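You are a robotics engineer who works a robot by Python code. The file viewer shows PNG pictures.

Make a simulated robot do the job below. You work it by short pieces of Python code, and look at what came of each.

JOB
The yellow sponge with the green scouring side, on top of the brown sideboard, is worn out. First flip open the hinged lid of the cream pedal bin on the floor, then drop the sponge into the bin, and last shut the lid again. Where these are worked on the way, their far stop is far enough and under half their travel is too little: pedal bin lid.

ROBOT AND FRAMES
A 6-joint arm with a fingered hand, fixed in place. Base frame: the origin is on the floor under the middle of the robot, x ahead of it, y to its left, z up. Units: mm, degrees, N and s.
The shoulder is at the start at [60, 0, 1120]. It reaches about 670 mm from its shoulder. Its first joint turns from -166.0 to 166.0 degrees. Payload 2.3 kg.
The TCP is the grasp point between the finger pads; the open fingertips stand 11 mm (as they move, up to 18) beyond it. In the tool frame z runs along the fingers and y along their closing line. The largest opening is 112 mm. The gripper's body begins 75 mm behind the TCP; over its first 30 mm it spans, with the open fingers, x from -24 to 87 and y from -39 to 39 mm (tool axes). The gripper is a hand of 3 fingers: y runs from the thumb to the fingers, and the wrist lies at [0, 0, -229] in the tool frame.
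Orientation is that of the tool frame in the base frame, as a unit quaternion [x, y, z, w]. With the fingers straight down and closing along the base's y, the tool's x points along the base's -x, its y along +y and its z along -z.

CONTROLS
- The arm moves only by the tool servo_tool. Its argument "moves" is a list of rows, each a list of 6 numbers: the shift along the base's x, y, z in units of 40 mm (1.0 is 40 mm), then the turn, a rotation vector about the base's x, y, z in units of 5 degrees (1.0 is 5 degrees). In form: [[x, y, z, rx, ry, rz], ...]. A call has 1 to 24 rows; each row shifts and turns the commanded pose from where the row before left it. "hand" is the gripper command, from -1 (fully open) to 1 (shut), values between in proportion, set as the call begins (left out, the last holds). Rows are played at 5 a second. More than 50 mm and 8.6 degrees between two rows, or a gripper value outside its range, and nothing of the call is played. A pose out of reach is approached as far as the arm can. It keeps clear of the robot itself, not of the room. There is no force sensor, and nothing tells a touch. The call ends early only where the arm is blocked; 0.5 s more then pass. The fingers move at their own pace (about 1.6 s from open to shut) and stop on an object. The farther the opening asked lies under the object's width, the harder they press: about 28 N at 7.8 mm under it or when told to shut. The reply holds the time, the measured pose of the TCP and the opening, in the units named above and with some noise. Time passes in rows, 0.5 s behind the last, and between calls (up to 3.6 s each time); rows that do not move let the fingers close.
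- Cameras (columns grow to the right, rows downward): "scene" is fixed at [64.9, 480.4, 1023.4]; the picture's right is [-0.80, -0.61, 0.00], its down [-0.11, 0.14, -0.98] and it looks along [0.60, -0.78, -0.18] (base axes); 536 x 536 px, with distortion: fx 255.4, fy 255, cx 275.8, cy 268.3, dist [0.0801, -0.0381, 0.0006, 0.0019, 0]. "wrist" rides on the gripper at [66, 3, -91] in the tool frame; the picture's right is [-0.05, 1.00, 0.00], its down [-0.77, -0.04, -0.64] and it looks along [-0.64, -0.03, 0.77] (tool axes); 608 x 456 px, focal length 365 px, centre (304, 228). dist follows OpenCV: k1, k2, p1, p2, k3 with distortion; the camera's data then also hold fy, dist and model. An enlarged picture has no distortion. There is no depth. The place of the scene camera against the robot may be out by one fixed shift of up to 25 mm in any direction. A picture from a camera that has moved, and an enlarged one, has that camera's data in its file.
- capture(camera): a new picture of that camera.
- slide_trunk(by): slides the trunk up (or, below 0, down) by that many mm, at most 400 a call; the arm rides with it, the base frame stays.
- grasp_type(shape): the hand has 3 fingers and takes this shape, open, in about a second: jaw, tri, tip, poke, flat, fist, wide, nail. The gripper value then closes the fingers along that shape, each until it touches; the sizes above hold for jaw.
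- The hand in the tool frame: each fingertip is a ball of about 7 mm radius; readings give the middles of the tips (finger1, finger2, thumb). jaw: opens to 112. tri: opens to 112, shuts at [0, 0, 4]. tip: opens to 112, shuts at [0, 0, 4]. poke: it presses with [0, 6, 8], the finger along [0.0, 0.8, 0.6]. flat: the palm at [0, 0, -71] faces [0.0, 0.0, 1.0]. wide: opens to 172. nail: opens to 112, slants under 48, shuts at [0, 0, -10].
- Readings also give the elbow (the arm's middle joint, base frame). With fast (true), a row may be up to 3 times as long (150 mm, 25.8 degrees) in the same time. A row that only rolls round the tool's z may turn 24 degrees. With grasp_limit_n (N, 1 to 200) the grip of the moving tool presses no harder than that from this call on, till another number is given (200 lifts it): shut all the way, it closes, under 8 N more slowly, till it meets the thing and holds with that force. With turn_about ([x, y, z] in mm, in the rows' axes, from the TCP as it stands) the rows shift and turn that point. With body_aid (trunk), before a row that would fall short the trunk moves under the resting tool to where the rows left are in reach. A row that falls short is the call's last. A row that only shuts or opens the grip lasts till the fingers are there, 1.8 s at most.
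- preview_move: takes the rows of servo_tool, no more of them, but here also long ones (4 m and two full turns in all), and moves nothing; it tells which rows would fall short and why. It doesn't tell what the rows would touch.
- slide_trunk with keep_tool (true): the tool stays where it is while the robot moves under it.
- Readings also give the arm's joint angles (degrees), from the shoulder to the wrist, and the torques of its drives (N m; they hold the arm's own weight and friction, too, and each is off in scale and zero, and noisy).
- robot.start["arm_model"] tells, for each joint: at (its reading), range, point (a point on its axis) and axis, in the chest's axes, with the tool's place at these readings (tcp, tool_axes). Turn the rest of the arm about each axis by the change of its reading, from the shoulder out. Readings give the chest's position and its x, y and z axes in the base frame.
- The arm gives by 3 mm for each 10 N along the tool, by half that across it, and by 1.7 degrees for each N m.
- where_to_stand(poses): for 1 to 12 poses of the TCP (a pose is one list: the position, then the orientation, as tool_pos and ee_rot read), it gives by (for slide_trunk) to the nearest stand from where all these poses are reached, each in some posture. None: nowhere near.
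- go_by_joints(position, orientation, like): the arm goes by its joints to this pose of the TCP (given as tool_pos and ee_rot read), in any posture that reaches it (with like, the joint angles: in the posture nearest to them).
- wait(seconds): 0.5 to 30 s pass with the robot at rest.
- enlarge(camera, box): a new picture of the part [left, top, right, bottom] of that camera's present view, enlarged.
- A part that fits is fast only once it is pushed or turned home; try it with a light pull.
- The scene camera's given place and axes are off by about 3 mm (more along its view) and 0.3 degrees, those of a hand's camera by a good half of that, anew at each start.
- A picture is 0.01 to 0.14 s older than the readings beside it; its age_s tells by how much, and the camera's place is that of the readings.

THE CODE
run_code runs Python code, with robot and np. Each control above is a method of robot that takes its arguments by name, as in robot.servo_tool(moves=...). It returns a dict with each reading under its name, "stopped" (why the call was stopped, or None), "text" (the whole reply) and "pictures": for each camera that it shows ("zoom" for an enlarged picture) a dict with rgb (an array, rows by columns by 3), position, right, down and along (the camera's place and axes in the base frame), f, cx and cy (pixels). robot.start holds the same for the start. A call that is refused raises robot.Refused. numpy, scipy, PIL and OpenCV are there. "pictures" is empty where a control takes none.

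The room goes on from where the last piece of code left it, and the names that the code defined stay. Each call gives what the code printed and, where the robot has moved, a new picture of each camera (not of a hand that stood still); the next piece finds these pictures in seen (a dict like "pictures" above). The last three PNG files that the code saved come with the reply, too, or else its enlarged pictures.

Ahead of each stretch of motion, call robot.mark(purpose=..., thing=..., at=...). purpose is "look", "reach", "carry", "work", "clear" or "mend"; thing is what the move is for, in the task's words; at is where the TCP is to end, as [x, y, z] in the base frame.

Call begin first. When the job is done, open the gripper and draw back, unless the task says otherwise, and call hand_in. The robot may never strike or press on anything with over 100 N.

Request:
begin()

```text
The code runs in /workdir/runs/start0.
t: 0.0
tool_pos: [334.5, 24.2, 1077.2]
ee_rot: [0.0, 1.0, 0.0, 0.001]
width: 112.0
shape: jaw
fingertips: [[9.6, 62.3, 5.9], [-9.3, 62.0, 5.3], [0.1, -63.6, 4.5]]
joint angles: [-4.9, 9.0, 0.0, 98.7, -24.9, 85.8, -110.0]
joint torques: [-0.26, -4.19, -0.12, -2.59, -0.04, 0.05, -0.08]
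elbow: [125.8, 6.8, 1341.5]
trunk travel left (down, up): [-475.0, 115.0]
chest position: [-0.7, 1.4, 1119.8]
chest axes: [[1.0, 0.0004, 0.0006], [-0.0004, 1.0, -0.0012], [-0.0006, 0.0012, 1.0]]
at 0 s; pictures: scene, wrist
```

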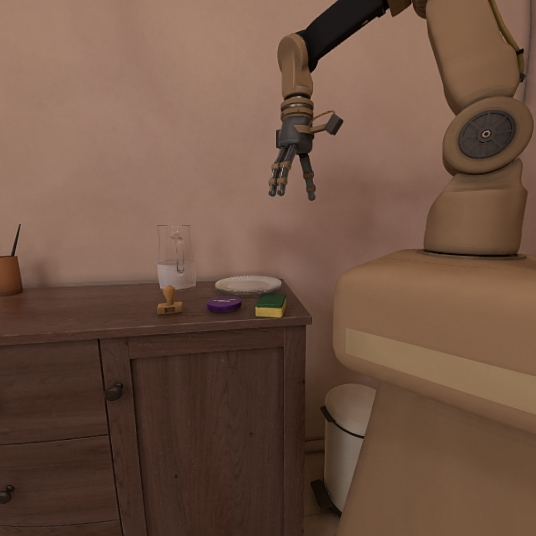

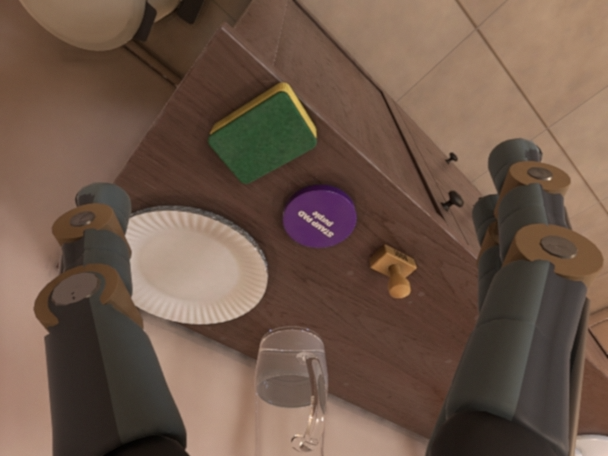

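```python
print(robot.start.keys())
print(robot.start['text'])
print(robot.start['arm_model'])
for k,p in robot.start['pictures'].items():
    print(k,{a:b for a,b in p.items() if a!='rgb'})
z=robot.enlarge(camera='scene',box=[290,370,420,536])
print({a:b for a,b in z['pictures']['zoom'].items() if a!='rgb'})
z2=robot.enlarge(camera='wrist',box=[0,0,240,180])
z3=robot.enlarge(camera='scene',box=[200,250,320,340])
```

```text
dict_keys(['stopped', 'text', 't', 'tool_pos', 'ee_rot', 'width', 'shape', 'fingertips', 'joint angles', 'joint torques', 'elbow', 'trunk travel left (down, up)', 'chest position', 'chest axes', 'pictures', 'arm_model'])
t: 0.0
tool_pos: [334.5, 24.2, 1077.2]
ee_rot: [0.0, 1.0, 0.0, 0.001]
width: 112.0
shape: jaw
fingertips: [[9.6, 62.3, 5.9], [-9.3, 62.0, 5.3], [0.1, -63.6, 4.5]]
joint angles: [-4.9, 9.0, 0.0, 98.7, -24.9, 85.8, -110.0]
joint torques: [-0.26, -4.19, -0.12, -2.59, -0.04, 0.05, -0.08]
elbow: [125.8, 6.8, 1341.5]
trunk travel left (down, up): [-475.0, 115.0]
chest position: [-0.7, 1.4, 1119.8]
chest axes: [[1.0, 0.0004, 0.0006], [-0.0004, 1.0, -0.0012], [-0.0006, 0.0012, 1.0]]
{'at': [-4.93, 9.01, 0.0, 98.73, -24.9, 85.81, -110.03], 'range': [[-164.0, 164.0], [-84.0, 118.0], [0.0, 0.0], [2.0, 147.0], [-164.0, 164.0], [-164.0, 164.0], [-172.0, 172.0]], 'point': [[60.6, -1.2, -141.2], [60.7, -1.3, 0.1], [71.4, -0.5, 67.9], [126.0, 4.0, 221.3], [199.3, 10.3, 229.2], [335.5, 22.1, 185.4], [335.5, 22.3, 115.4]], 'axis': [[-0.0006, 0.0012, -1.0], [-0.0859, 0.9963, 0.0012], [0.0, 0.0, 0.0], [-0.0859, 0.9963, 0.0012], [0.9487, 0.0822, -0.3053], [0.2961, 0.8145, -0.4989], [-0.0005, 0.0017, -1.0]], 'slides': [False, False, False, False, False, False, False], 'tcp': [335.4, 22.5, -43.3], 'tool_axes': [[-1.0, -0.0003, 0.0005], [-0.0003, 1.0, 0.0017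], [-0.0005, 0.0017, -1.0]]}
scene {'position': array([  64.9,  480.4, 1023.4]), 'right': array([-0.7961, -0.6051,  0.    ]), 'down': array([-0.1071,  0.1409, -0.9842]), 'along': array([ 0.5956, -0.7836, -0.1769]), 'f': 255.4, 'cx': 275.8, 'cy': 268.3, 'fy': 255.0, 'dist': array([ 0.0801, -0.0381,  0.0006,  0.0019,  0.    ]), 'model': 'radial', 'age_s': 0.092}
wrist {'position': array([ 267.2,   29. , 1167.2]), 'right': array([ 0.0476,  0.9988, -0.0028]), 'down': array([ 0.7709, -0.035 ,  0.6359]), 'along': array([ 0.6351, -0.0324, -0.7717]), 'f': 364.8, 'cx': 304.0, 'cy': 228.0, 'age_s': 0.023}
{'position': array([  64.9,  480.4, 1023.4]), 'right': array([-0.7961, -0.6051,  0.    ]), 'down': array([-0.1071,  0.1409, -0.9842]), 'along': array([ 0.5956, -0.7836, -0.1769]), 'f': 865.7, 'cx': 8.9, 'cy': -334.7, 'age_s': 0.092}
at 0 s; pictures: 002_zoom.png, 003_zoom.png, 004_zoom.png
```

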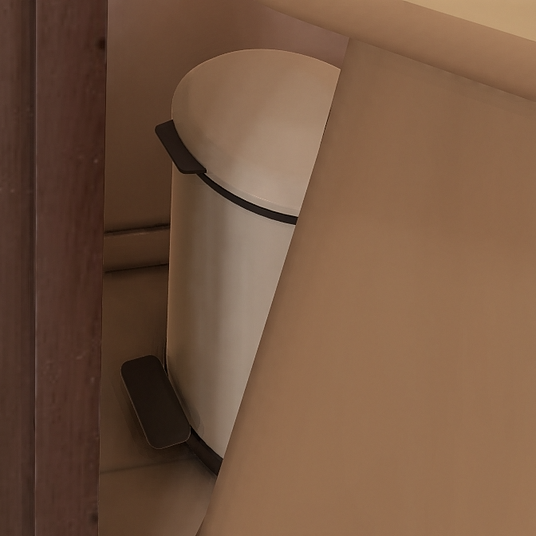

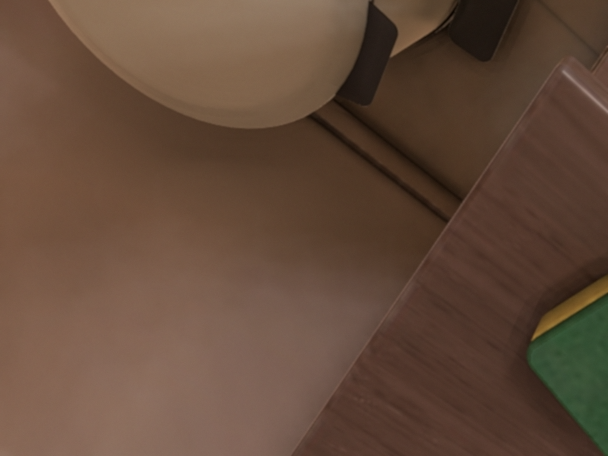

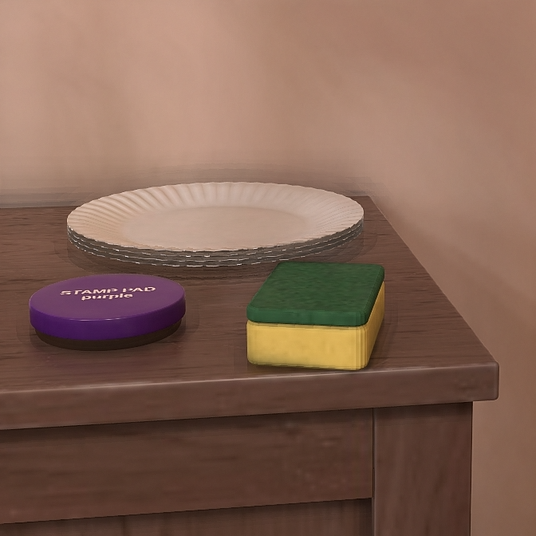

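```python
import cv2
from PIL import Image
from scipy.spatial.transform import Rotation as R
np.set_printoptions(precision=1,suppress=True)
def ray(p,u,v):
    f=p['f'];fy=p.get('fy',f)
    if 'dist' in p and p['dist'] is not None and np.any(np.array(p['dist'])!=0):
        K=np.array([[f,0,p['cx']],[0,fy,p['cy']],[0,0,1.]])
        x,y=cv2.undistortPoints(np.array([[[u,v]]],float),K,np.array(p['dist'],float))[0,0]
    else:
        x=(u-p['cx'])/f;y=(v-p['cy'])/fy
    d=x*np.array(p['right'])+y*np.array(p['down'])+np.array(p['along'])
    return np.array(p['position'],float),d/np.linalg.norm(d)
def tri(*rays):
    A=np.zeros((3,3));b=np.zeros(3)
    for o,d in rays:
        M=np.eye(3)-np.outer(d,d);A+=M;b+=M@o
    X=np.linalg.solve(A,b)
    return X,[round(float(np.linalg.norm(np.cross(X-o,d))),1) for o,d in rays]
def onz(p,u,v,z):
    o,d=ray(p,u,v);return o+d*(z-o[2])/d[2]
def proj(p,X):
    X=np.array(X,float)-p['position']
    c=np.array([X@p['right'],X@p['down'],X@p['along']])
    x,y=c[0]/c[2],c[1]/c[2]
    if 'dist' in p and p['dist'] is not None:
        k1,k2,p1,p2,k3=p['dist'];r2=x*x+y*y
        s=1+k1*r2+k2*r2*r2+k3*r2**3
        x,y=x*s+2*p1*x*y+p2*(r2+2*x*x),y*s+p1*(r2+2*y*y)+2*p2*x*y
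    return np.array([p['f']*x+p['cx'],p.get('fy',p['f'])*y+p['cy']])
S0=robot.start['pictures']['scene'];W0=robot.start['pictures']['wrist']
Zb=z['pictures']['zoom'];Zw=z2['pictures']['zoom'];Zs=z3['pictures']['zoom']
zw2=robot.enlarge(camera='wrist',box=[190,60,350,200]);Zw2=zw2['pictures']['zoom']
zw3=robot.enlarge(camera='wrist',box=[110,0,230,90]);Zw3=zw3['pictures']['zoom']
print('corner',tri(ray(Zs,497,364),ray(Zw,567,60)))
print('tab far',tri(ray(Zb,155,126),ray(Zw,368,104)))
print('tab near',tri(ray(Zb,185,172),ray(Zw,397,30)))
print('pedal far',tri(ray(Zb,123,365),ray(Zw,488,61)))
```

```text
corner (array([340.2, -41.3, 800.8]), [11.6, 11.6])
tab far (array([ 440.1, -298.4,  355. ]), [11.7, 11.7])
tab near (array([ 389.1, -262.9,  348.4]), [9.4, 9.4])
pedal far (array([ 466.8, -286.1,   34.6]), [10.0, 10.0])
at 0 s; pictures: 005_zoom.png, 006_zoom.png
```

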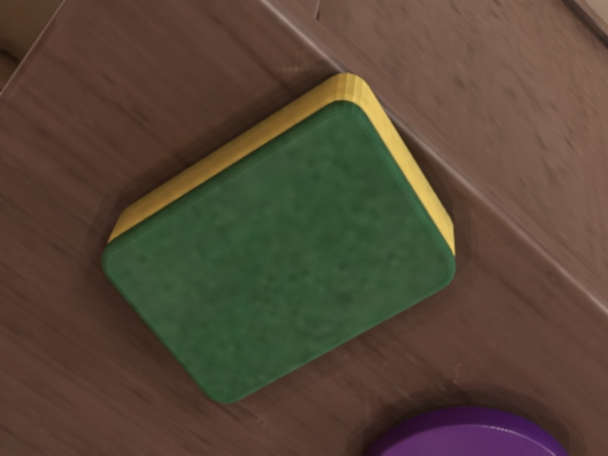

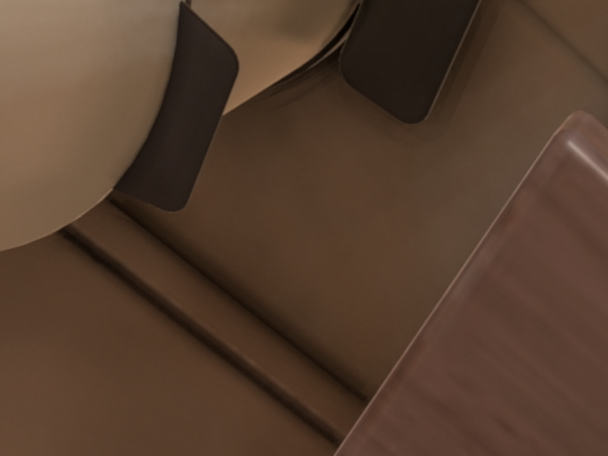

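```python
zf=robot.enlarge(camera='scene',box=[250,130,340,220]);Zf=zf['pictures']['zoom']
st=robot.start
Rt=R.from_quat(st['ee_rot']).as_matrix();P=np.array(st['tool_pos'])
for t in st['fingertips']:
    X=P+Rt@np.array(t);print(X,proj(Zf,X))
zg=robot.enlarge(camera='scene',box=[140,210,260,330]);Zg=zg['pictures']['zoom']
zh=robot.enlarge(camera='wrist',box=[240,160,480,340]);Zh=zh['pictures']['zoom']
```

```text
[ 324.9   86.5 1071.3] [260.  380.2]
[ 343.8   86.2 1071.9] [208.7 382.1]
[ 334.4  -39.4 1072.7] [428.4 406.8]
at 0 s; pictures: 007_zoom.png, 008_zoom.png, 009_zoom.png
```

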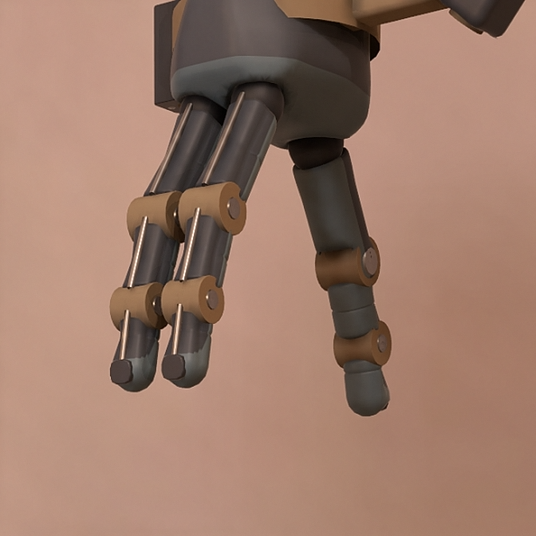

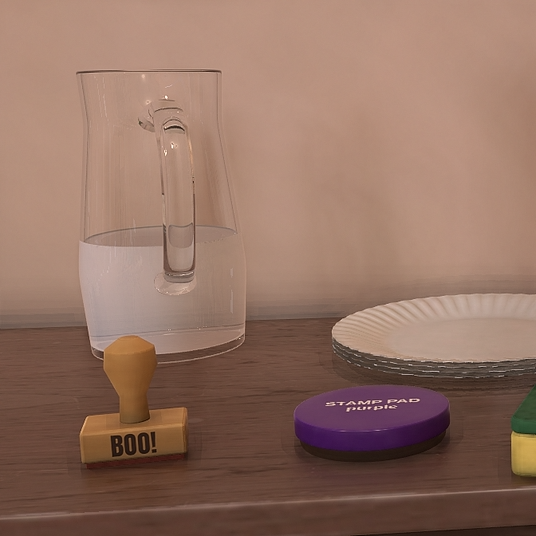

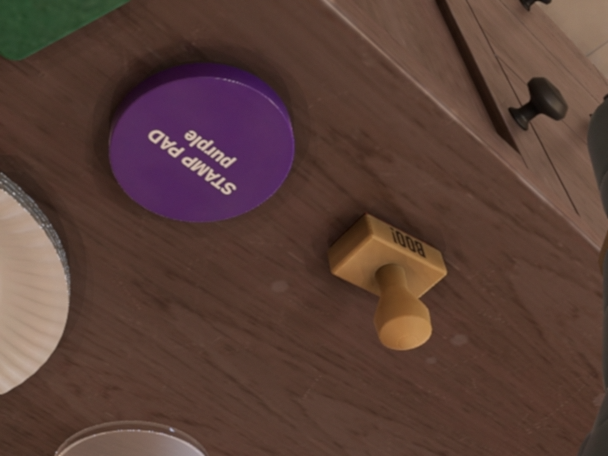

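```python
from scipy.optimize import least_squares
tips=[P+Rt@np.array(t) for t in st['fingertips']]
obs=[(186,368),(134,371),(367,395)]
pairs=[(Zs,(497,364),Zw3,(572,135)),(Zb,(155,126),Zw3,(182,211)),(Zb,(185,172),Zw3,(240,62)),(Zg,(131,338),Zh,(404,335)),(Zg,(372,403),Zh,(201,155)),
 (Zs,(364,309),Zw2,(347,101)),(Zs,(248,306),Zw2,(455,272)),(Zs,(281,263),Zw2,(225,403)),(Zs,(384,265),Zw2,(103,262))]
def sh(p,s):
    q=dict(p);q['position']=np.array(p['position'])+s;return q
def res(s):
    r=[]
    for X,o in zip(tips,obs):
        oo,d=ray(sh(Zf,s),*o);r+=list(np.cross(X-oo,d))
    for a,ua,b,ub in pairs:
        o1,d1=ray(sh(a,s),*ua);o2,d2=ray(b,*ub);n=np.cross(d1,d2);n/=np.linalg.norm(n)
        r.append(0.5*(o1-o2)@n)
    r+=list(s/30)
    return r
f=least_squares(res,np.zeros(3));SH=f.x;print(SH,f.fun)
for a,ua,b,ub in pairs: print(tri(ray(sh(a,SH),*ua),ray(b,*ub)))
print('pedal',tri(ray(sh(Zb,SH),123,365),ray(Zw3,420,124)))
```

```text
[-14.2 -19.2  -3.2] [ 0.4  0.2 -0.8  0.5  0.4 -0.3 -0.3 -0.1  0.5  0.1  0.4 -1.6  1.1  0.6
  0.7  0.9  0.1 -0.6 -0.5 -0.6 -0.1]
(array([332.1, -47.6, 801.4]), [0.1, 0.1])
(array([ 429.5, -299.2,  363.1]), [0.4, 0.4])
(array([ 378.7, -263.5,  357.4]), [1.6, 1.6])
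(array([625.4, 131.3, 866.4]), [1.1, 1.1])
(array([542.7,  33.9, 821.3]), [0.6, 0.6])
(array([380.5,   4.3, 835.4]), [0.7, 0.7])
(array([434.3,  32.9, 833.7]), [0.9, 0.9])
(array([478.3, -45.1, 831.9]), [0.1, 0.1])
(array([424.8, -74.6, 833.4]), [0.6, 0.6])
pedal (array([ 455.2, -286.4,   49.6]), [1.2, 1.2])
at 0 s; pictures: none, as the robot has not moved
```

```python
Zb_=sh(Zb,SH);S0_=sh(S0,SH);Zs_=sh(Zs,SH)
for zz in (350,360,370):
    pts=[onz(Zw,u,v,zz) for u,v in [(50,0),(75,35),(110,72),(160,105),(200,122),(245,128),(290,121),(335,97),(358,62),(369,20)]]
    pts2=[onz(Zb_,u,v,zz) for u,v in [(205,173),(240,198),(270,210),(297,217),(173,118)]]
    A=np.array(pts+pts2)[:,:2]
    f=least_squares(lambda c:np.linalg.norm(A-c[:2],axis=1)-c[2],[320,-390,120]);print(zz,f.x,f.fun)
# sideboard edges
print('front edge',onz(W0,226,27,801),onz(W0,480,258,801))
print('side edge',onz(W0,222,27,801),onz(W0,115,180,801))
print('back corner',onz(Zs_,368,196,801),onz(Zs_,10,208,801))
print('skirt',[onz(Zw3,u,v,0) for u,v in [(112,200),(365,400)]])
print('skirt',[onz(Zb_,u,v,0) for u,v in [(104,272),(168,264)]])
Image.fromarray(S0['rgb']).resize((1072,1072),Image.LANCZOS).save('s.png')
```

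```text
350 [ 318.2 -401.6  127. ] [-1.4  0.1  1.8  0.7  0.6 -1.2 -1.9  0.7  0.8  0.9 -0.4  0.7 -0.3 -0.5
 -0.6]
360 [ 312.3 -394.7  129.8] [-2.8 -0.5  2.   1.7  1.8 -0.1 -1.4 -0.  -1.2 -2.5  1.2  2.1  0.6 -0.3
 -0.5]
370 [ 306.1 -387.9  132.8] [-4.3 -1.1  2.2  2.6  3.   1.  -0.8 -0.7 -3.1 -5.7  2.8  3.3  1.3 -0.2
 -0.3]
front edge [332.6 -45.  801. ] [633.8 255.9 801. ]
side edge [332.4 -48.6 801. ] [ 485.5 -204.8  801. ]
back corner [ 626. -339.  801.] [ 838.2 -119.4  801. ]
skirt [array([ 494.7, -486.1,    0. ]), array([ 611.7, -369.7,    0. ])]
skirt [array([ 560.5, -423.2,    0. ]), array([ 497.1, -487.4,    0. ])]
at 0 s; pictures: s.png
```

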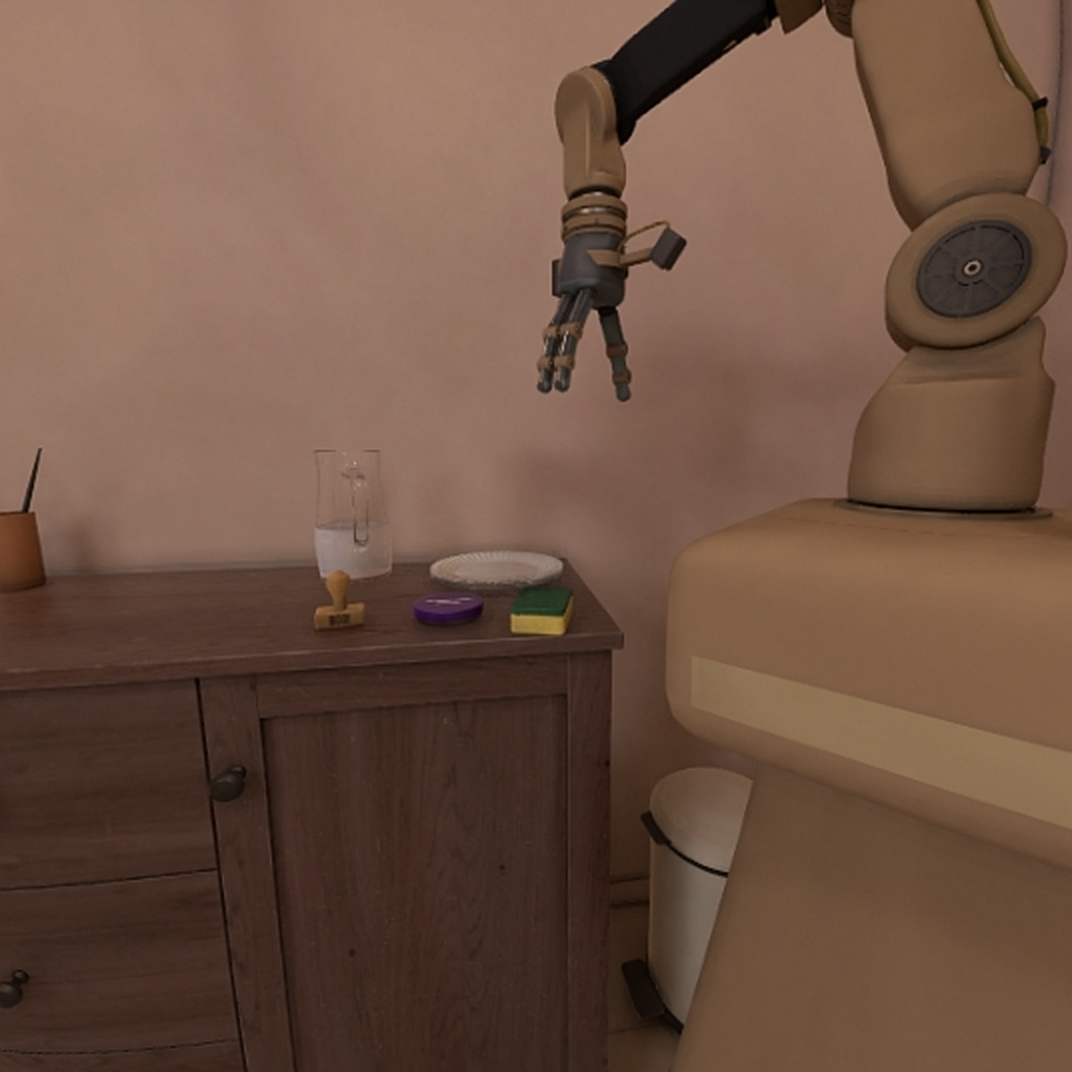

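```python
for zz in (975,965,955):
    print(zz,[onz(S0_,u/2,v/2,zz) for u,v in [(690,543),(730,524),(775,508),(815,500),(940,512)]])
def ony(p,u,v,y):
    o,d=ray(p,u,v);return o+d*(y-o[1])/d[1]
for yy in (130,160,190):
    print(yy,[ony(S0_,u/2,v/2,yy) for u,v in [(667,620),(692,657),(692,705),(1070,745),(700,738),(757,765),(675,1070)]])
AM=st['arm_model'];CH0=np.array(st['chest position'])
idx=[0,1,3,4,5,6]
def fk(q,chest):
    Rr=np.eye(3);t=np.zeros(3);pts=[]
    for i in range(7):
        p=np.array(AM['point'][i]);pts.append(Rr@p+t+chest)
        if i==2: continue
        ax=np.array(AM['axis'][i]);ax=ax/np.linalg.norm(ax)
        Ri=R.from_rotvec(ax*np.radians(q[i]-AM['at'][i])).as_matrix()
        t=Rr@(p-Ri@p)+t;Rr=Rr@Ri
    T=np.array(AM['tool_axes']).T
    return Rr@np.array(AM['tcp'])+t+chest,Rr@T,pts
def ik(Pd,Rd,q0,chest):
    q0=np.array(q0,float)
    def r(x):
        q=q0.copy();q[idx]=x;p,Rm,_=fk(q,chest)
        return np.r_[p-Pd,200*R.from_matrix(Rm@Rd.T).as_rotvec()]
    lo=[AM['range'][i][0] for i in idx];hi=[AM['range'][i][1] for i in idx]
    f=least_squares(r,np.clip(q0[idx],np.array(lo)+.01,np.array(hi)-.01),bounds=(lo,hi));q=q0.copy();q[idx]=f.x
    return q,np.linalg.norm(f.fun)
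def ori(az,tilt,roll=0):
    # z heads to azimuth az, tilt from straight down; roll 0: fingers (+y) forward/up, camera (+x) to the left
    a=np.array([np.cos(np.radians(az)),np.sin(np.radians(az)),0]);t=np.radians(tilt)
    zt=a*np.sin(t)+np.array([0,0,-np.cos(t)]);yt=a*np.cos(t)+np.array([0,0,np.sin(t)]);xt=np.cross(yt,zt)
    return np.c_[xt,yt,zt]@R.from_euler('z',roll,degrees=True).as_matrix()
def pose(Pd,Rd): return list(map(float,Pd))+list(map(float,R.from_matrix(Rd).as_quat()))
for az in (-37,-50):
  for t in (30,40,50,60):
    Pd=np.array([382,-277,360.]);Rd=ori(az,t)
    try: w=robot.where_to_stand(poses=[pose(Pd,Rd)])['text']
    except Exception as e: w=repr(e)
    q,e=ik(Pd,Rd,[40,60,0,100,0,-40,0],CH0+[0,0,-430])
    print(az,t,q,round(e,1),fk(q,CH0+[0,0,-430])[2][5],w)
```

```text
975 [array([141.5, 235.7, 975. ]), array([146.3, 166.8, 975. ]), array([146.2,  73.3, 975. ]), array([135.2,  -0.4, 975. ]), array([ 56.4,  34.9, 975. ])]
965 [array([161.6, 185.7, 965. ]), array([167.4, 101.6, 965. ]), array([167.3, -12.7, 965. ]), array([ 153.9, -102.7,  965. ]), array([ 57.7, -59.5, 965. ])]
955 [array([181.7, 135.8, 955. ]), array([188.6,  36.4, 955. ]), array([188.5, -98.6, 955. ]), array([ 172.6, -204.9,  955. ]), array([  58.9, -154. ,  955. ])]
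130 [array([198.4, 130. , 895.8]), array([179., 130., 873.]), array([177.6, 130. , 837.5]), array([ -3.9, 130. , 878.9]), array([171. , 130. , 814.9]), array([132.6, 130. , 810.6]), array([180.3, 130. , 527.6])]
160 [array([185., 160., 907.]), array([167.4, 160. , 886.3]), array([166.1, 160. , 854.1]), array([  1. , 160. , 891.7]), array([160.1, 160. , 833.5]), array([125.2, 160. , 829.6]), array([168.6, 160. , 572.2])]
190 [array([171.7, 190. , 918.3]), array([155.7, 190. , 899.6]), array([154.6, 190. , 870.6]), array([  6. , 190. , 904.5]), array([149.2, 190. , 852.1]), array([117.8, 190. , 848.6]), array([156.8, 190. , 616.8])]
-37 30 [ 42.1  66.8   0.   96.6  -6.8 -15.8  10. ] 0.0 [ 290.7 -208.3  558.1] by: -400.0
-37 40 [ 42.7  69.5   0.  104.    3.5 -39.   11.2] 0.0 [ 264.6 -188.7  535.2] by: -400.0
-37 50 [ 43.3  75.1   0.  107.1  10.4 -61.2  16.1] 0.0 [ 242.1 -171.7  507.1] by: -400.0
-37 60 [ 44.   83.    0.  105.8  16.9 -81.5  22.1] 0.0 [ 223.8 -157.9  474.4] by: -400.0
-50 30 [ 37.3  67.    0.   96.   31.2 -16.1 -11.4] 0.0 [ 308.4 -189.5  558.1] by: -400.0
-50 40 [ 35.9  69.6   0.  103.2  26.6 -38.5   6.7] 0.0 [ 287.5 -164.5  535.2] by: -400.0
-50 50 [ 34.3  75.2   0.  106.1  31.5 -60.1  16.6] 0.0 [ 269.3 -142.9  507.1] by: -400.0
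-50 60 [ 32.8  83.    0.  104.8  38.8 -79.9  25.2] 0.0 [ 254.6 -125.4  474.4] by: -400.0
at 0 s; pictures: scene, wrist
```

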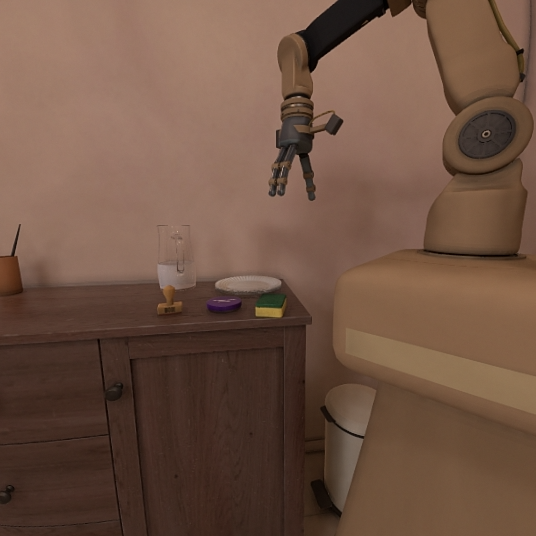

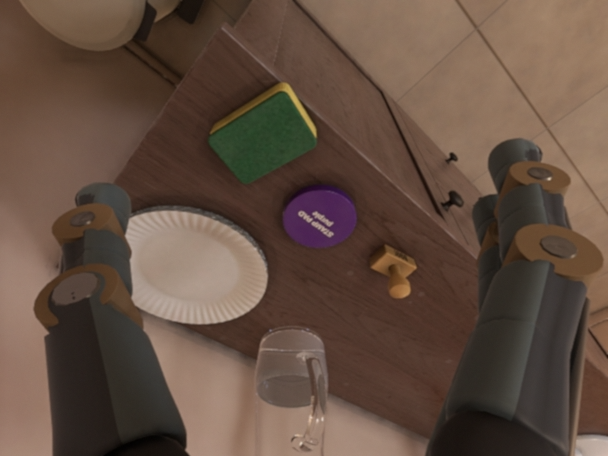

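```python
Ppre=np.array([352,-268,465.]);Rpre=ori(-47,40)
q1,e=ik(Ppre+[0,0,400],Rpre,[36,60,0,100,20,-40,0],CH0);print(q1,e)
q0=np.array(st['joint angles'])
for s in np.linspace(0,1,9):
    p,Rm,pts=fk(q0+(q1-q0)*s,CH0);c=p+Rm@[87,0,-91]
    print(round(s,2),p,'wrist',pts[5],'cam',c,round((285-c[0]-c[1])/1.414),'elbow',pts[3])
def rows_to(P0,R0,P1,R1,n):
    d=(np.array(P1)-P0)/n/40;rv=np.degrees(R.from_matrix(R1@R0.T).as_rotvec())/n/5
    return [list(map(float,np.r_[d,rv]))]*n
print(robot.preview_move(moves=rows_to(P,Rt,Ppre+[0,0,400],Rpre,18))['text'])
```

```text
[ 40.   49.4   0.  123.2  18.2 -37.9   8. ] 2.0152389588553002e-11
0.0 [ 334.9   23.8 1076.7] wrist [ 334.8   23.4 1305.4] cam [ 247.9   23.7 1167.6] 10 elbow [ 125.3    5.4 1341.1]
0.12 [ 365.1   -4.  1041.4] wrist [ 347.8   -3.7 1269.4] cam [ 274.3   18.4 1125.7] -5 elbow [ 144.7   -1.3 1334.5]
0.25 [ 389.2  -35.  1007.2] wrist [ 353.4  -32.6 1233.1] cam [ 301.1   10.2 1084.9] -19 elbow [ 162.6  -11.6 1326.2]
0.38 [406.2 -69.7 975.1] wrist [ 351.5  -61.6 1197. ] cam [ 327.6   -2.7 1047. ] -28 elbow [ 178.4  -25.2 1316.3]
0.5 [ 415.1 -108.   945.8] wrist [ 342.4  -89.2 1161.8] cam [ 352.3  -22.4 1013.6] -32 elbow [ 191.4  -41.7 1304.9]
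0.62 [ 414.5 -149.   919.8] wrist [ 326.8 -114.  1128.1] cam [372.5 -50.  985.4] -27 elbow [ 201.2  -60.5 1292. ]
0.75 [ 403.7 -191.   897.4] wrist [ 305.7 -134.7 1096.3] cam [384.9 -85.1 962.8] -10 elbow [ 207.4  -81.  1277.8]
0.88 [ 382.5 -231.6  879.1] wrist [ 280.2 -150.5 1066.8] cam [ 386.5 -125.   946. ] 17 elbow [ 209.7 -102.4 1262.4]
1.0 [ 352. -268.  865.] wrist [ 251.7 -160.6 1040.2] cam [ 375.7 -165.9  934.7] 53 elbow [ 208.1 -124.2 1245.9]
would fall short: row 12, 13, 14, 15, 16, 17, 18 (row 12: joint 6 at its end (1 is at the shoulder); short by 9.0 mm and 3.0 degrees; another posture of the arm reaches the last pose; with body_aid the robot looks for a place from which the rows are in reach)
fingertips at the last pose, as now bent (base frame): [[395.0, -298.0, 900.0], [380.0, -312.0, 900.0], [322.0, -234.0, 821.0]]
at 0 s; pictures: scene, wrist
```

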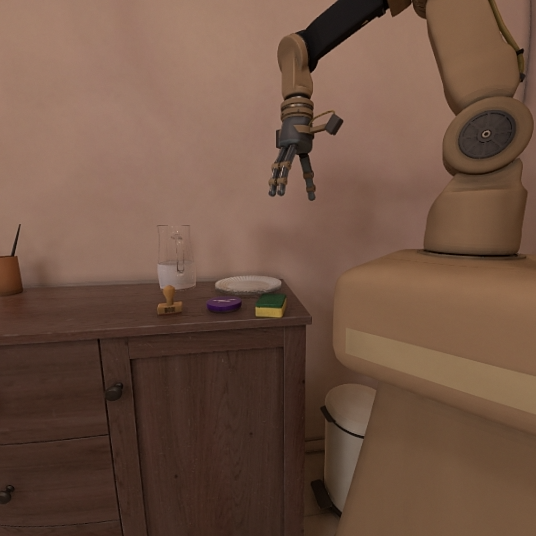

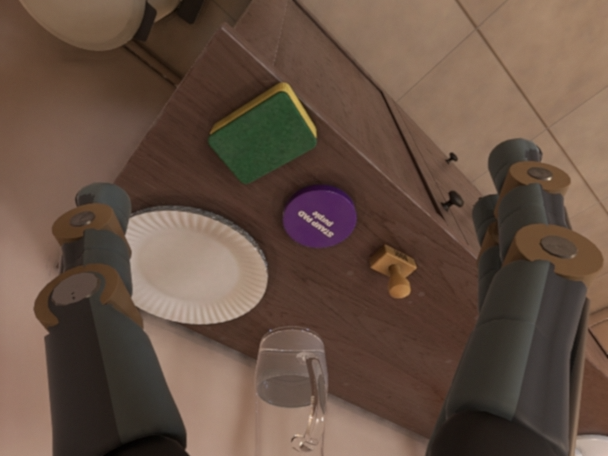

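```python
robot.mark(purpose='reach',thing='pedal bin lid',at=[382,-277,370])
pp=pose(Ppre+[0,0,400],Rpre)
r=robot.go_by_joints(position=pp[:3],orientation=pp[3:],like=list(map(float,q1)))
print(r['text'])
W1=robot.capture(camera='wrist')['pictures']['wrist']
for X in [(404,-281,360),(316,-399,360),(235,-507,355)]: print(proj(W1,X))
```

```text
t: 2.5
tool_pos: [351.3, -268.0, 866.0]
ee_rot: [0.873, 0.346, 0.128, 0.319]
width: 112.0
shape: jaw
fingertips: [[9.6, 62.3, 5.9], [-9.3, 62.0, 5.3], [-0.1, -63.9, 4.1]]
joint angles: [40.3, 49.4, 0.0, 123.4, 17.3, -38.3, 8.7]
joint torques: [-0.61, -5.65, -0.08, -1.21, -0.02, -0.33, -0.09]
elbow: [209.1, -124.6, 1247.0]
trunk travel left (down, up): [-475.0, 115.0]
chest position: [-0.4, -0.1, 1119.8]
chest axes: [[1.0, 0.0, 0.0006], [0.0, 1.0, -0.0004], [-0.0006, 0.0004, 1.0]]
[ 52.2 -13.5]
[120.5 103.8]
[161.7 176. ]
at 3 s; pictures: scene, wrist
```

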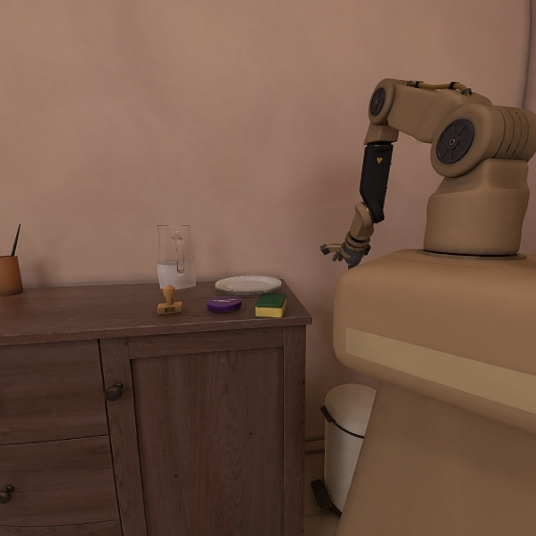

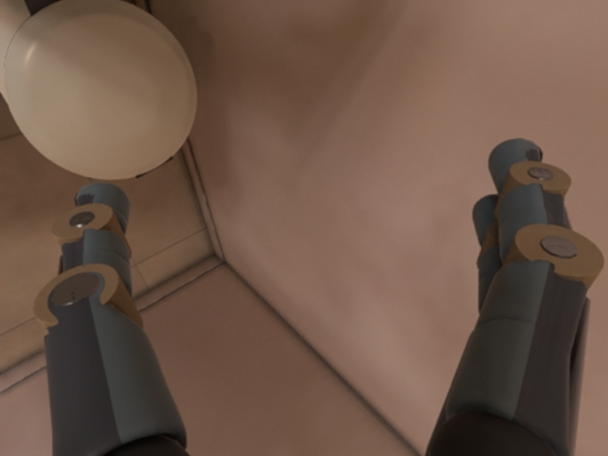

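```python
Z1=robot.enlarge(camera='wrist',box=[0,0,264,198])['pictures']['zoom']
Z1b=robot.enlarge(camera='wrist',box=[110,125,210,200])['pictures']['zoom']
print('room corner',onz(W1,222,258,0),onz(W1,0,380,0),onz(W1,190,145,0))
```

```text
room corner [  -49.4 -1046.1     0. ] [-517.4 -548.1    0. ] [ 268.8 -740.3    0. ]
at 3 s; pictures: 024_zoom.png, 025_zoom.png
```

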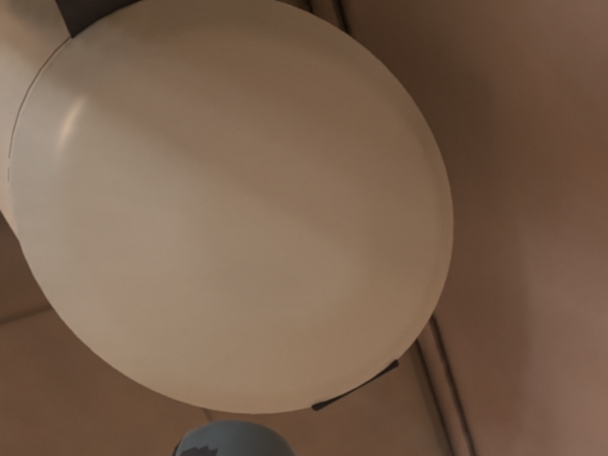

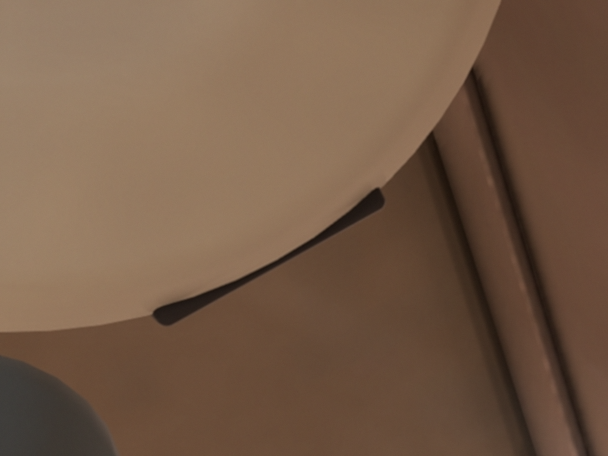

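```python
for zz in (355,362):
    print(zz,onz(Z1b,160,322,zz),onz(Z1b,384,203,zz))
    pts=[onz(Z1,u,v,zz) for u,v in [(72,38),(40,72),(18,116),(9,165),(21,243),(52,307),(110,366),(180,401),(250,413),(432,316),(453,230),(440,150),(400,85),(350,36)]]
    A=np.array(pts)[:,:2]
    f=least_squares(lambda c:np.linalg.norm(A-c[:2],axis=1)-c[2],[320,-390,120]);print(zz,f.x,f.fun)
r=robot.slide_trunk(by=-400);print(r['text'])
```

```text
355 [ 217.6 -468.9  355. ] [ 270.9 -511.5  355. ]
355 [ 319.8 -392.2  124.9] [-0.   0.5  0.5  0.2 -0.6 -0.1  0.2 -0.2 -0.5  1.1 -0.3  0.4 -1.1  0. ]
362 [ 219.3 -465.4  362. ] [ 271.9 -507.6  362. ]
362 [ 320.3 -389.7  123.4] [-0.   0.5  0.5  0.2 -0.6 -0.1  0.2 -0.2 -0.5  1.1 -0.3  0.4 -1.1  0. ]
t: 7.9
tool_pos: [352.3, -268.2, 465.6]
ee_rot: [0.873, 0.346, 0.128, 0.319]
width: 112.0
shape: jaw
fingertips: [[9.6, 62.3, 5.9], [-9.3, 62.0, 5.3], [-0.1, -63.9, 4.1]]
joint angles: [40.1, 50.0, 0.0, 123.1, 17.7, -38.7, 8.6]
joint torques: [-0.12, -5.36, -0.14, -1.32, -0.08, -0.3, -0.07]
elbow: [209.3, -126.8, 846.3]
trunk travel left (down, up): [-75.0, 515.0]
chest position: [0.6, 0.0, 721.8]
chest axes: [[1.0, 0.0, 0.0005], [0.0, 1.0, -0.0004], [-0.0005, 0.0004, 1.0]]
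at 8 s; pictures: scene, wrist
```

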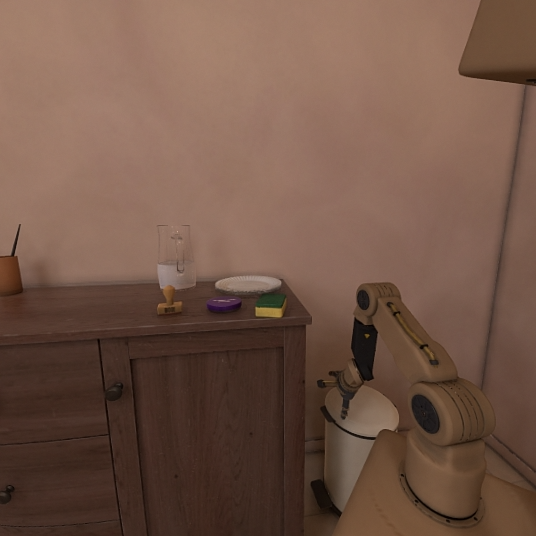

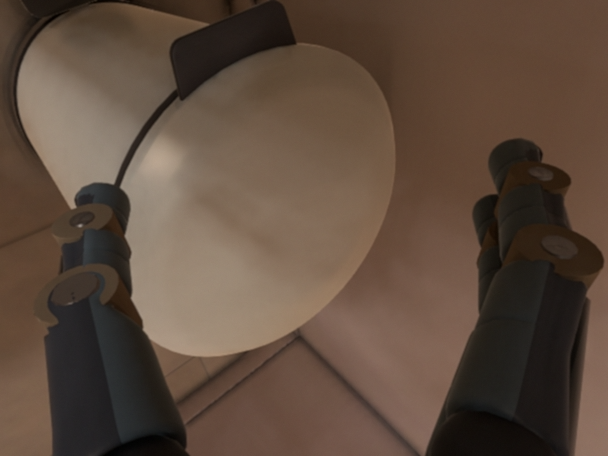

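```python
W2=seen['wrist'];S2=sh(seen['scene'],SH)
Z2=robot.enlarge(camera='wrist',box=[150,0,310,120])['pictures']['zoom']
Z2s=sh(robot.enlarge(camera='scene',box=[305,360,415,470])['pictures']['zoom'],SH)
Z2t=sh(robot.enlarge(camera='scene',box=[305,385,365,445])['pictures']['zoom'],SH)
```

```text
at 8 s; pictures: 028_zoom.png, 029_zoom.png, 030_zoom.png
```

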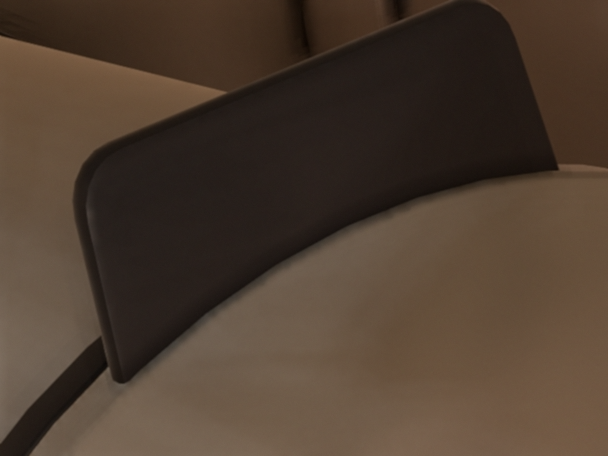

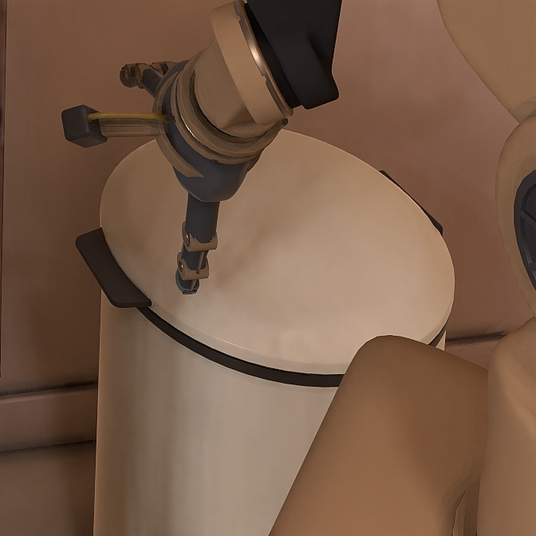

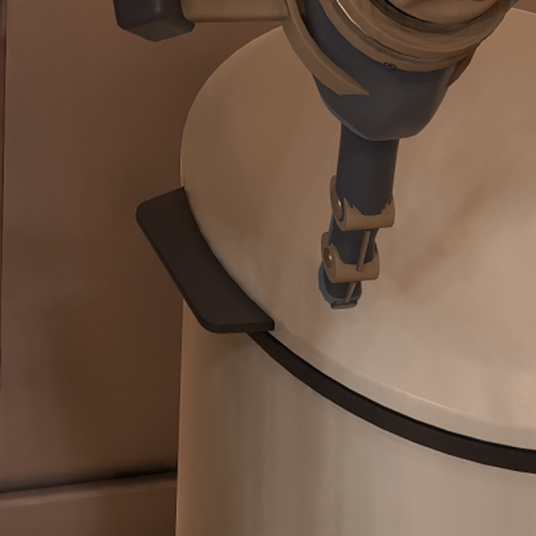

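```python
r2=r
Rt2=R.from_quat(r['ee_rot']).as_matrix();P2=np.array(r['tool_pos'])
th=P2+Rt2@np.array(r['fingertips'][2]);print('thumb',th,proj(Z2t,th),proj(W2,th))
print('inner near',tri(ray(Z2,124,381),ray(Z2t,274,321),ray(Zw3,184,1),ray(Z1,72,38)))
print('inner near wrist only',tri(ray(Z2,124,381),ray(Zw3,184,1),ray(Z1,72,38)))
print('inner far',tri(ray(Z2,558,169),ray(Z2t,184,187),ray(Zw3,113,189)))
print('outer near',tri(ray(Z2,84,160),ray(Z2t,208,327),ray(Zw3,243,60)))
print('outer far',tri(ray(Z2,503,-18),ray(Z2t,135,205),ray(Zw3,184,215)))
print('hinge near',tri(ray(Z1b,160,320),ray(Z2s,441,228)))
print('hinge far',tri(ray(Z1b,382,198),ray(Z2s,383,171)))
for zz in (354,358,362):
    pts=[onz(W2,u,v,zz) for u,v in [(300,43),(340,53),(370,75),(390,110),(395,155),(387,210),(355,275),(300,328),(250,351),(205,357),(160,346)]]
    pts+=[onz(Z2,u,v,zz) for u,v in [(124,381),(200,318),(300,253),(400,206),(500,176),(558,169)]]
    A=np.array(pts)[:,:2]
    f=least_squares(lambda c:np.linalg.norm(A-c[:2],axis=1)-c[2],[320,-390,120]);print(zz,f.x,f.fun)
```

```text
thumb [ 320.7 -234.6  421.2] [334.1 291.2] [111.  206.4]
inner near (array([ 360.5, -274.5,  361. ]), [2.6, 1.8, 2.3, 1.8])
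inner near wrist only (array([ 361.2, -276.1,  355.1]), [1.1, 2.8, 1.7])
inner far (array([ 421.8, -325.1,  356.4]), [3.4, 1.8, 1.9])
outer near (array([ 380. , -259.1,  359.5]), [3.0, 1.4, 1.7])
outer far (array([ 431. , -297.4,  362.5]), [3.2, 1.5, 1.8])
hinge near (array([ 219.1, -464.1,  366.9]), [2.1, 2.1])
hinge far (array([ 271.7, -505.1,  367. ]), [2.4, 2.4])
354 [ 317.3 -399.5  129.4] [ 1.3 -1.2 -2.6 -3.1 -4.4  0.9  6.9  3.  -2.6 -3.9 -2.1  2.2  1.8  1.3
  0.9  0.9  0.7]
358 [ 318.2 -394.7  126.6] [ 1.3 -1.2 -2.6 -3.1 -4.3  0.9  6.8  2.9 -2.6 -3.8 -2.1  2.2  1.7  1.2
  0.9  0.9  0.7]
362 [ 319.2 -389.9  123.7] [ 1.3 -1.1 -2.5 -3.  -4.2  0.8  6.6  2.9 -2.5 -3.7 -2.   2.2  1.7  1.2
  0.9  0.9  0.7]
at 8 s; pictures: none, as the robot has not moved
```

```python
AZ=np.radians(-38);A_=np.array([np.cos(AZ),np.sin(AZ),0]);N_=np.array([-np.sin(AZ),np.cos(AZ),0]);UP=np.array([0,0,1.])
H=np.array([245,-487,357.])
def lidf(th):
    t=np.radians(th);return np.cos(t)*N_+np.sin(t)*UP,A_,np.cos(t)*UP-np.sin(t)*N_
def L(r_,a_,w_,th=0):
    er,ea,ew=lidf(th);return H+r_*er+a_*ea+w_*ew
def toL(X,th=0):
    er,ea,ew=lidf(th);d=np.array(X)-H;return np.array([d@er,d@ea,d@ew])
for zz in (357,360):
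    print(zz,[toL(onz(Z2,u,v,zz)) for u,v in [(124,381),(88,200),(130,140),(450,5),(515,35),(558,169),(350,227)]])
def handori(az,tilt,th):
    zt=ori(az,tilt)[:,2];w=lidf(th)[2];y=w-(w@zt)*zt;y/=np.linalg.norm(y)
    return np.c_[np.cross(y,zt),y,zt]
def arc(th,wid=50,gap=0,depth=14):
    # the tab's near edge rests on the thumb's pad, 'depth' behind the tip's middle
    az=np.interp(th,[0,40,100],[-48,-52,-52]);tl=np.interp(th,[0,30,100],[50,52,70])
    Rd=handori(az,tl,th)
    E=L(np.interp(th,[0,30],[254,252]),-37,-1,th)
    return E-Rd@np.array([0,-wid/2+gap,4-depth]),Rd
def mkrows(P0,R0,wps):
    out=[]
    for P1,R1 in wps:
        out.append(list(map(float,np.r_[(P1-P0)/40,np.degrees(R.from_matrix(R1@R0.T).as_rotvec())/5])));P0,R0=P1,R1
    return out
def cur(r): return np.array(r['tool_pos'],float),R.from_quat(r['ee_rot']).as_matrix()
q=np.array(r['joint angles']);CH=np.array(r['chest position'])
wps=[arc(0,gap=5)]+[arc(t) for t in range(5,105,5)]
for (Pd,Rd),t in zip(wps,range(0,105,5)):
    q,e=ik(Pd,Rd,q,CH);c=Pd+Rd@[87,0,-91]
    if t%10==0: print(t,Pd,q,round(e,1),'wrist',fk(q,CH)[2][5],'camclear',round((285-c[0]-c[1])/1.414),'th',toL(Pd+Rd@[0,-32,4],t),'f',toL(Pd+Rd@[-10,32,4],t))
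print(robot.preview_move(moves=mkrows(*cur(r),wps))['text'])
```

```text
357 [array([239.6, -39.3,   0. ]), array([261. , -34.6,   0. ]), array([265.2, -26.8,   0. ]), array([265.6,  23. ,   0. ]), array([259.1,  32.8,   0. ]), array([239.9,  36.2,   0. ]), array([245.1,  -0.8,   0. ])]
360 [array([240.9, -40.3,   3. ]), array([261.8, -35.7,   3. ]), array([266., -28.,   3.]), array([266.4,  21. ,   3. ]), array([260. ,  30.6,   3. ]), array([241.1,  34. ,   3. ]), array([246.2,  -2.4,   3. ])]
0 [ 385.9 -279.3  364.9] [ 35.5  82.    0.   99.6  28.4 -60.3  16.6] 0.0 wrist [ 268.7 -149.2  512. ] camclear 36 th [253.5 -34.  -19.2] f [236.5   4.7  29.8]
10 [ 380.8 -288.5  412.6] [ 37.1  70.7   0.  109.5  27.8 -59.5  28.3] 0.0 wrist [ 264.7 -155.1  557.6] camclear 47 th [251.1 -30.3 -15. ] f [229.4   2.8  36.3]
20 [ 368.9 -300.2  454.2] [ 40.1  60.8   0.  117.1  25.6 -57.6  38.1] 0.0 wrist [ 254.1 -163.5  597.1] camclear 69 th [249.1 -29.7 -14.4] f [225.4  -3.3  39.8]
30 [ 353.  -316.6  492.5] [ 44.5  51.6   0.  122.3  21.3 -53.7  46.2] 0.0 wrist [ 239.5 -176.6  633.4] camclear 99 th [247.1 -28.9 -13.5] f [223.9  -9.7  43.8]
40 [ 333.9 -336.7  527.8] [ 50.1  44.5   0.  126.   16.1 -52.7  54.6] 0.0 wrist [ 219.  -190.   660.4] camclear 134 th [245.9 -27.8 -12.1] f [226.3 -16.4  48.6]
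50 [ 311.7 -361.2  557.7] [ 57.7  39.2   0.  127.1   6.5 -50.8  64.5] 0.0 wrist [ 193.4 -210.   681.8] camclear 175 th [245.1 -26.7 -10.6] f [229.9 -22.   52.2]
60 [ 286.9 -389.4  581.3] [ 65.9  36.4   0.  125.3  -5.2 -49.1  76.7] 0.0 wrist [ 165.2 -233.9  696.7] camclear 222 th [244.7 -25.7  -9. ] f [233.8 -27.3  54.9]
70 [ 259.9 -420.3  597.9] [ 74.1  36.6   0.  120.6 -17.3 -48.7  91.2] 0.0 wrist [ 135.1 -260.9  704.3] camclear 274 th [244.7 -24.7  -7.4] f [237.5 -32.1  56.5]
80 [ 231.7 -453.1  606.7] [ 81.6  39.7   0.  113.3 -28.2 -49.7 107.2] 0.0 wrist [ 104.1 -290.1  703.9] camclear 330 th [245.2 -23.8  -5.9] f [240.5 -36.5  57.4]
90 [ 203.1 -486.8  607.4] [ 87.9  45.5   0.  103.3 -37.2 -51.7 123.9] 0.0 wrist [  73.  -320.4  695.2] camclear 388 th [246.  -23.   -4.7] f [242.4 -40.1  57.7]
100 [ 175.2 -520.1  599.9] [ 93.   53.9   0.   90.4 -44.3 -54.  141.1] 0.0 wrist [  42.8 -350.8  678.2] camclear 446 th [247.2 -22.3  -3.7] f [243.3 -42.7  57.6]
every row is in reach
fingertips at the last pose, as now bent (base frame): [[129.0, -563.0, 602.0], [127.0, -557.0, 583.0], [228.0, -485.0, 603.0]]
at 8 s; pictures: scene, wrist
```

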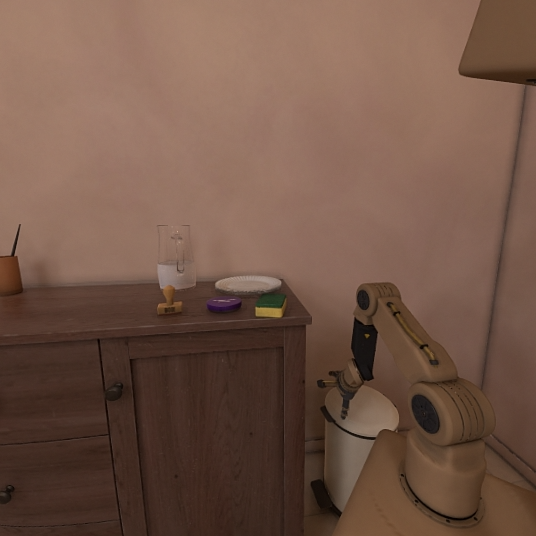

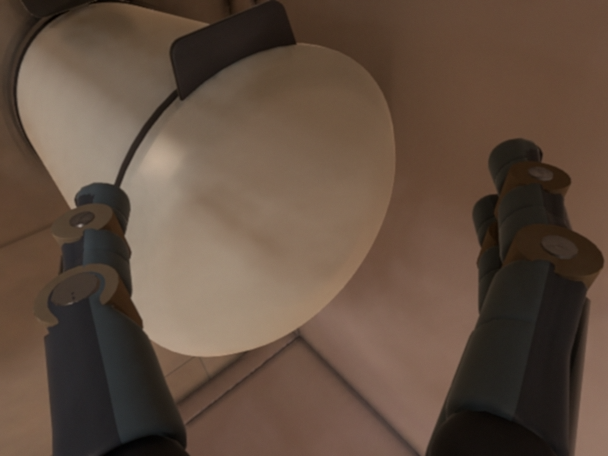

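```python
from scipy.spatial.transform import Slerp
def line(P0,R0,P1,R1,n,ease=True):
    sl=Slerp([0,1],R.from_matrix([R0,R1]));out=[]
    for i in range(1,n+1):
        s=i/n
        if ease: s=0.5*s+0.5*(s*s*(3-2*s))
        out.append((P0+(P1-P0)*s,sl(s).as_matrix()))
    return out
def hw(w): return float(np.clip(1-w/56,-1,1))
Pg,Rg=arc(0,gap=5)
Pi=Pg-35*Rg[:,2]+2*N_
robot.mark(purpose='reach',thing='pedal bin lid',at=list(map(float,Pg)))
r=robot.servo_tool(moves=mkrows(*cur(r),line(*cur(r),Pi,Rg,7)),hand=hw(50));print(r['text']);print(Pi)
W3=robot.capture(camera='wrist')['pictures']['wrist']
Z3t=sh(robot.enlarge(camera='scene',box=[305,385,365,445])['pictures']['zoom'],SH)
```

```text
t: 9.7
tool_pos: [368.9, -258.5, 388.1]
ee_rot: [0.848, 0.323, 0.149, 0.394]
width: 49.3
shape: jaw
fingertips: [[10.0, 29.2, 3.6], [-10.1, 30.8, 4.5], [-0.9, -32.7, 4.4]]
joint angles: [33.3, 76.0, 0.0, 111.5, 31.9, -66.7, 20.4]
joint torques: [-0.75, -5.86, -0.1, -0.64, 0.04, -0.33, -0.04]
elbow: [253.4, -124.9, 750.6]
joints allow a turn about the tool's z of: [150.0, -190.0]
trunk travel left (down, up): [-75.0, 515.0]
chest position: [0.7, 0.1, 721.7]
chest axes: [[1.0, 0.0, 0.0004], [0.0, 1.0, -0.0005], [-0.0004, 0.0005, 1.0]]
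[ 369.2 -257.8  387.4]
at 10 s; pictures: scene, wrist, 035_zoom.png
```

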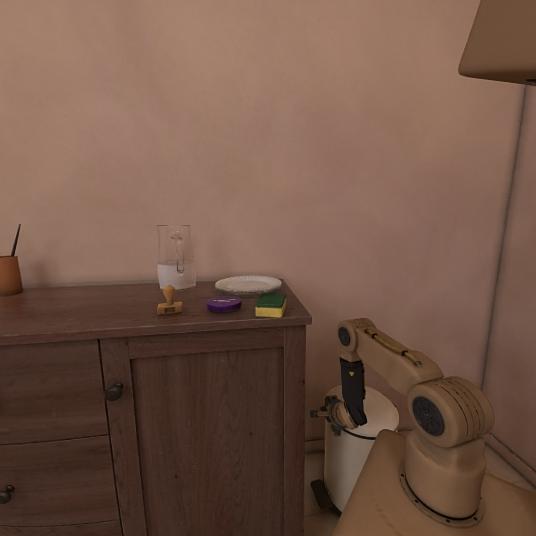

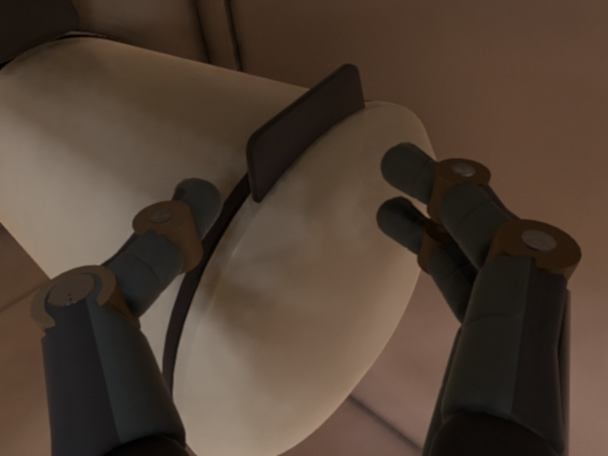

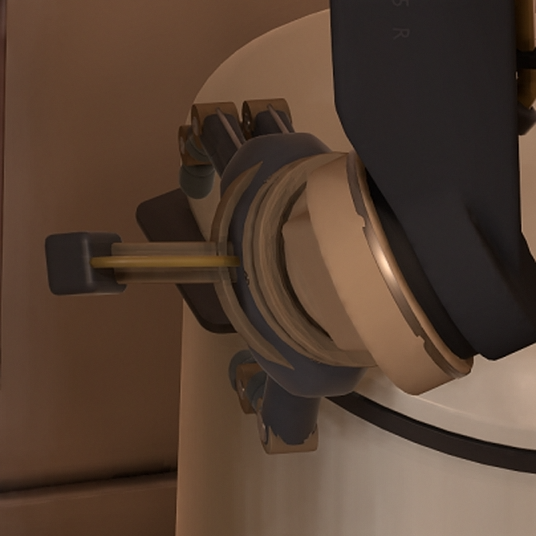

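```python
P3,R3=cur(r)
Z3=robot.enlarge(camera='wrist',box=[180,50,400,215])['pictures']['zoom']
for t in r['fingertips']: print('tip',toL(P3+R3@np.array(t)),proj(W3,P3+R3@np.array(t)))
def onx(p,u,v,Pt,Rm,x):
    o,d=ray(p,u,v);o=Rm.T@(o-Pt);d=Rm.T@d;return o+d*(x-o[0])/d[0]
print('thumb DIP,PIP',onx(W3,162,217,P3,R3,10),onx(W3,74,292,P3,R3,11),'tip',onx(W3,198,203,P3,R3,0))
print('finger DIP,PIP',onx(W3,464,171,P3,R3,20),onx(W3,540,241,P3,R3,21),'tip',onx(W3,405,168,P3,R3,10))
for nm,u2,u3 in [('in near',(124,381),(259,201)),('in far',(558,169),(364,107))]:
    X,e=tri(ray(Z2,*u2),ray(W3,*u3));print(nm,X,toL(X),e)
```

```text
tip [262.3 -20.   51.1] [408.8 168.9]
tip [242.3 -21.9  51.7] [404.9 220.6]
tip [258.6 -60.7   3.3] [208.  205.4]
thumb DIP,PIP [ 10.  -38.2 -15.4] [ 11.  -48.2 -41.1] tip [  0.  -35.8   4.6]
finger DIP,PIP [ 20.   36.6 -15.1] [ 21.   41.  -41.3] tip [10.  28.2  4.2]
in near [ 361.8 -275.3  354.4] [238.7 -38.3  -2.6] [0.2, 0.2]
in far [ 422.2 -323.3  353.1] [238.1  38.9  -3.9] [0.3, 0.3]
at 10 s; pictures: 037_zoom.png
```

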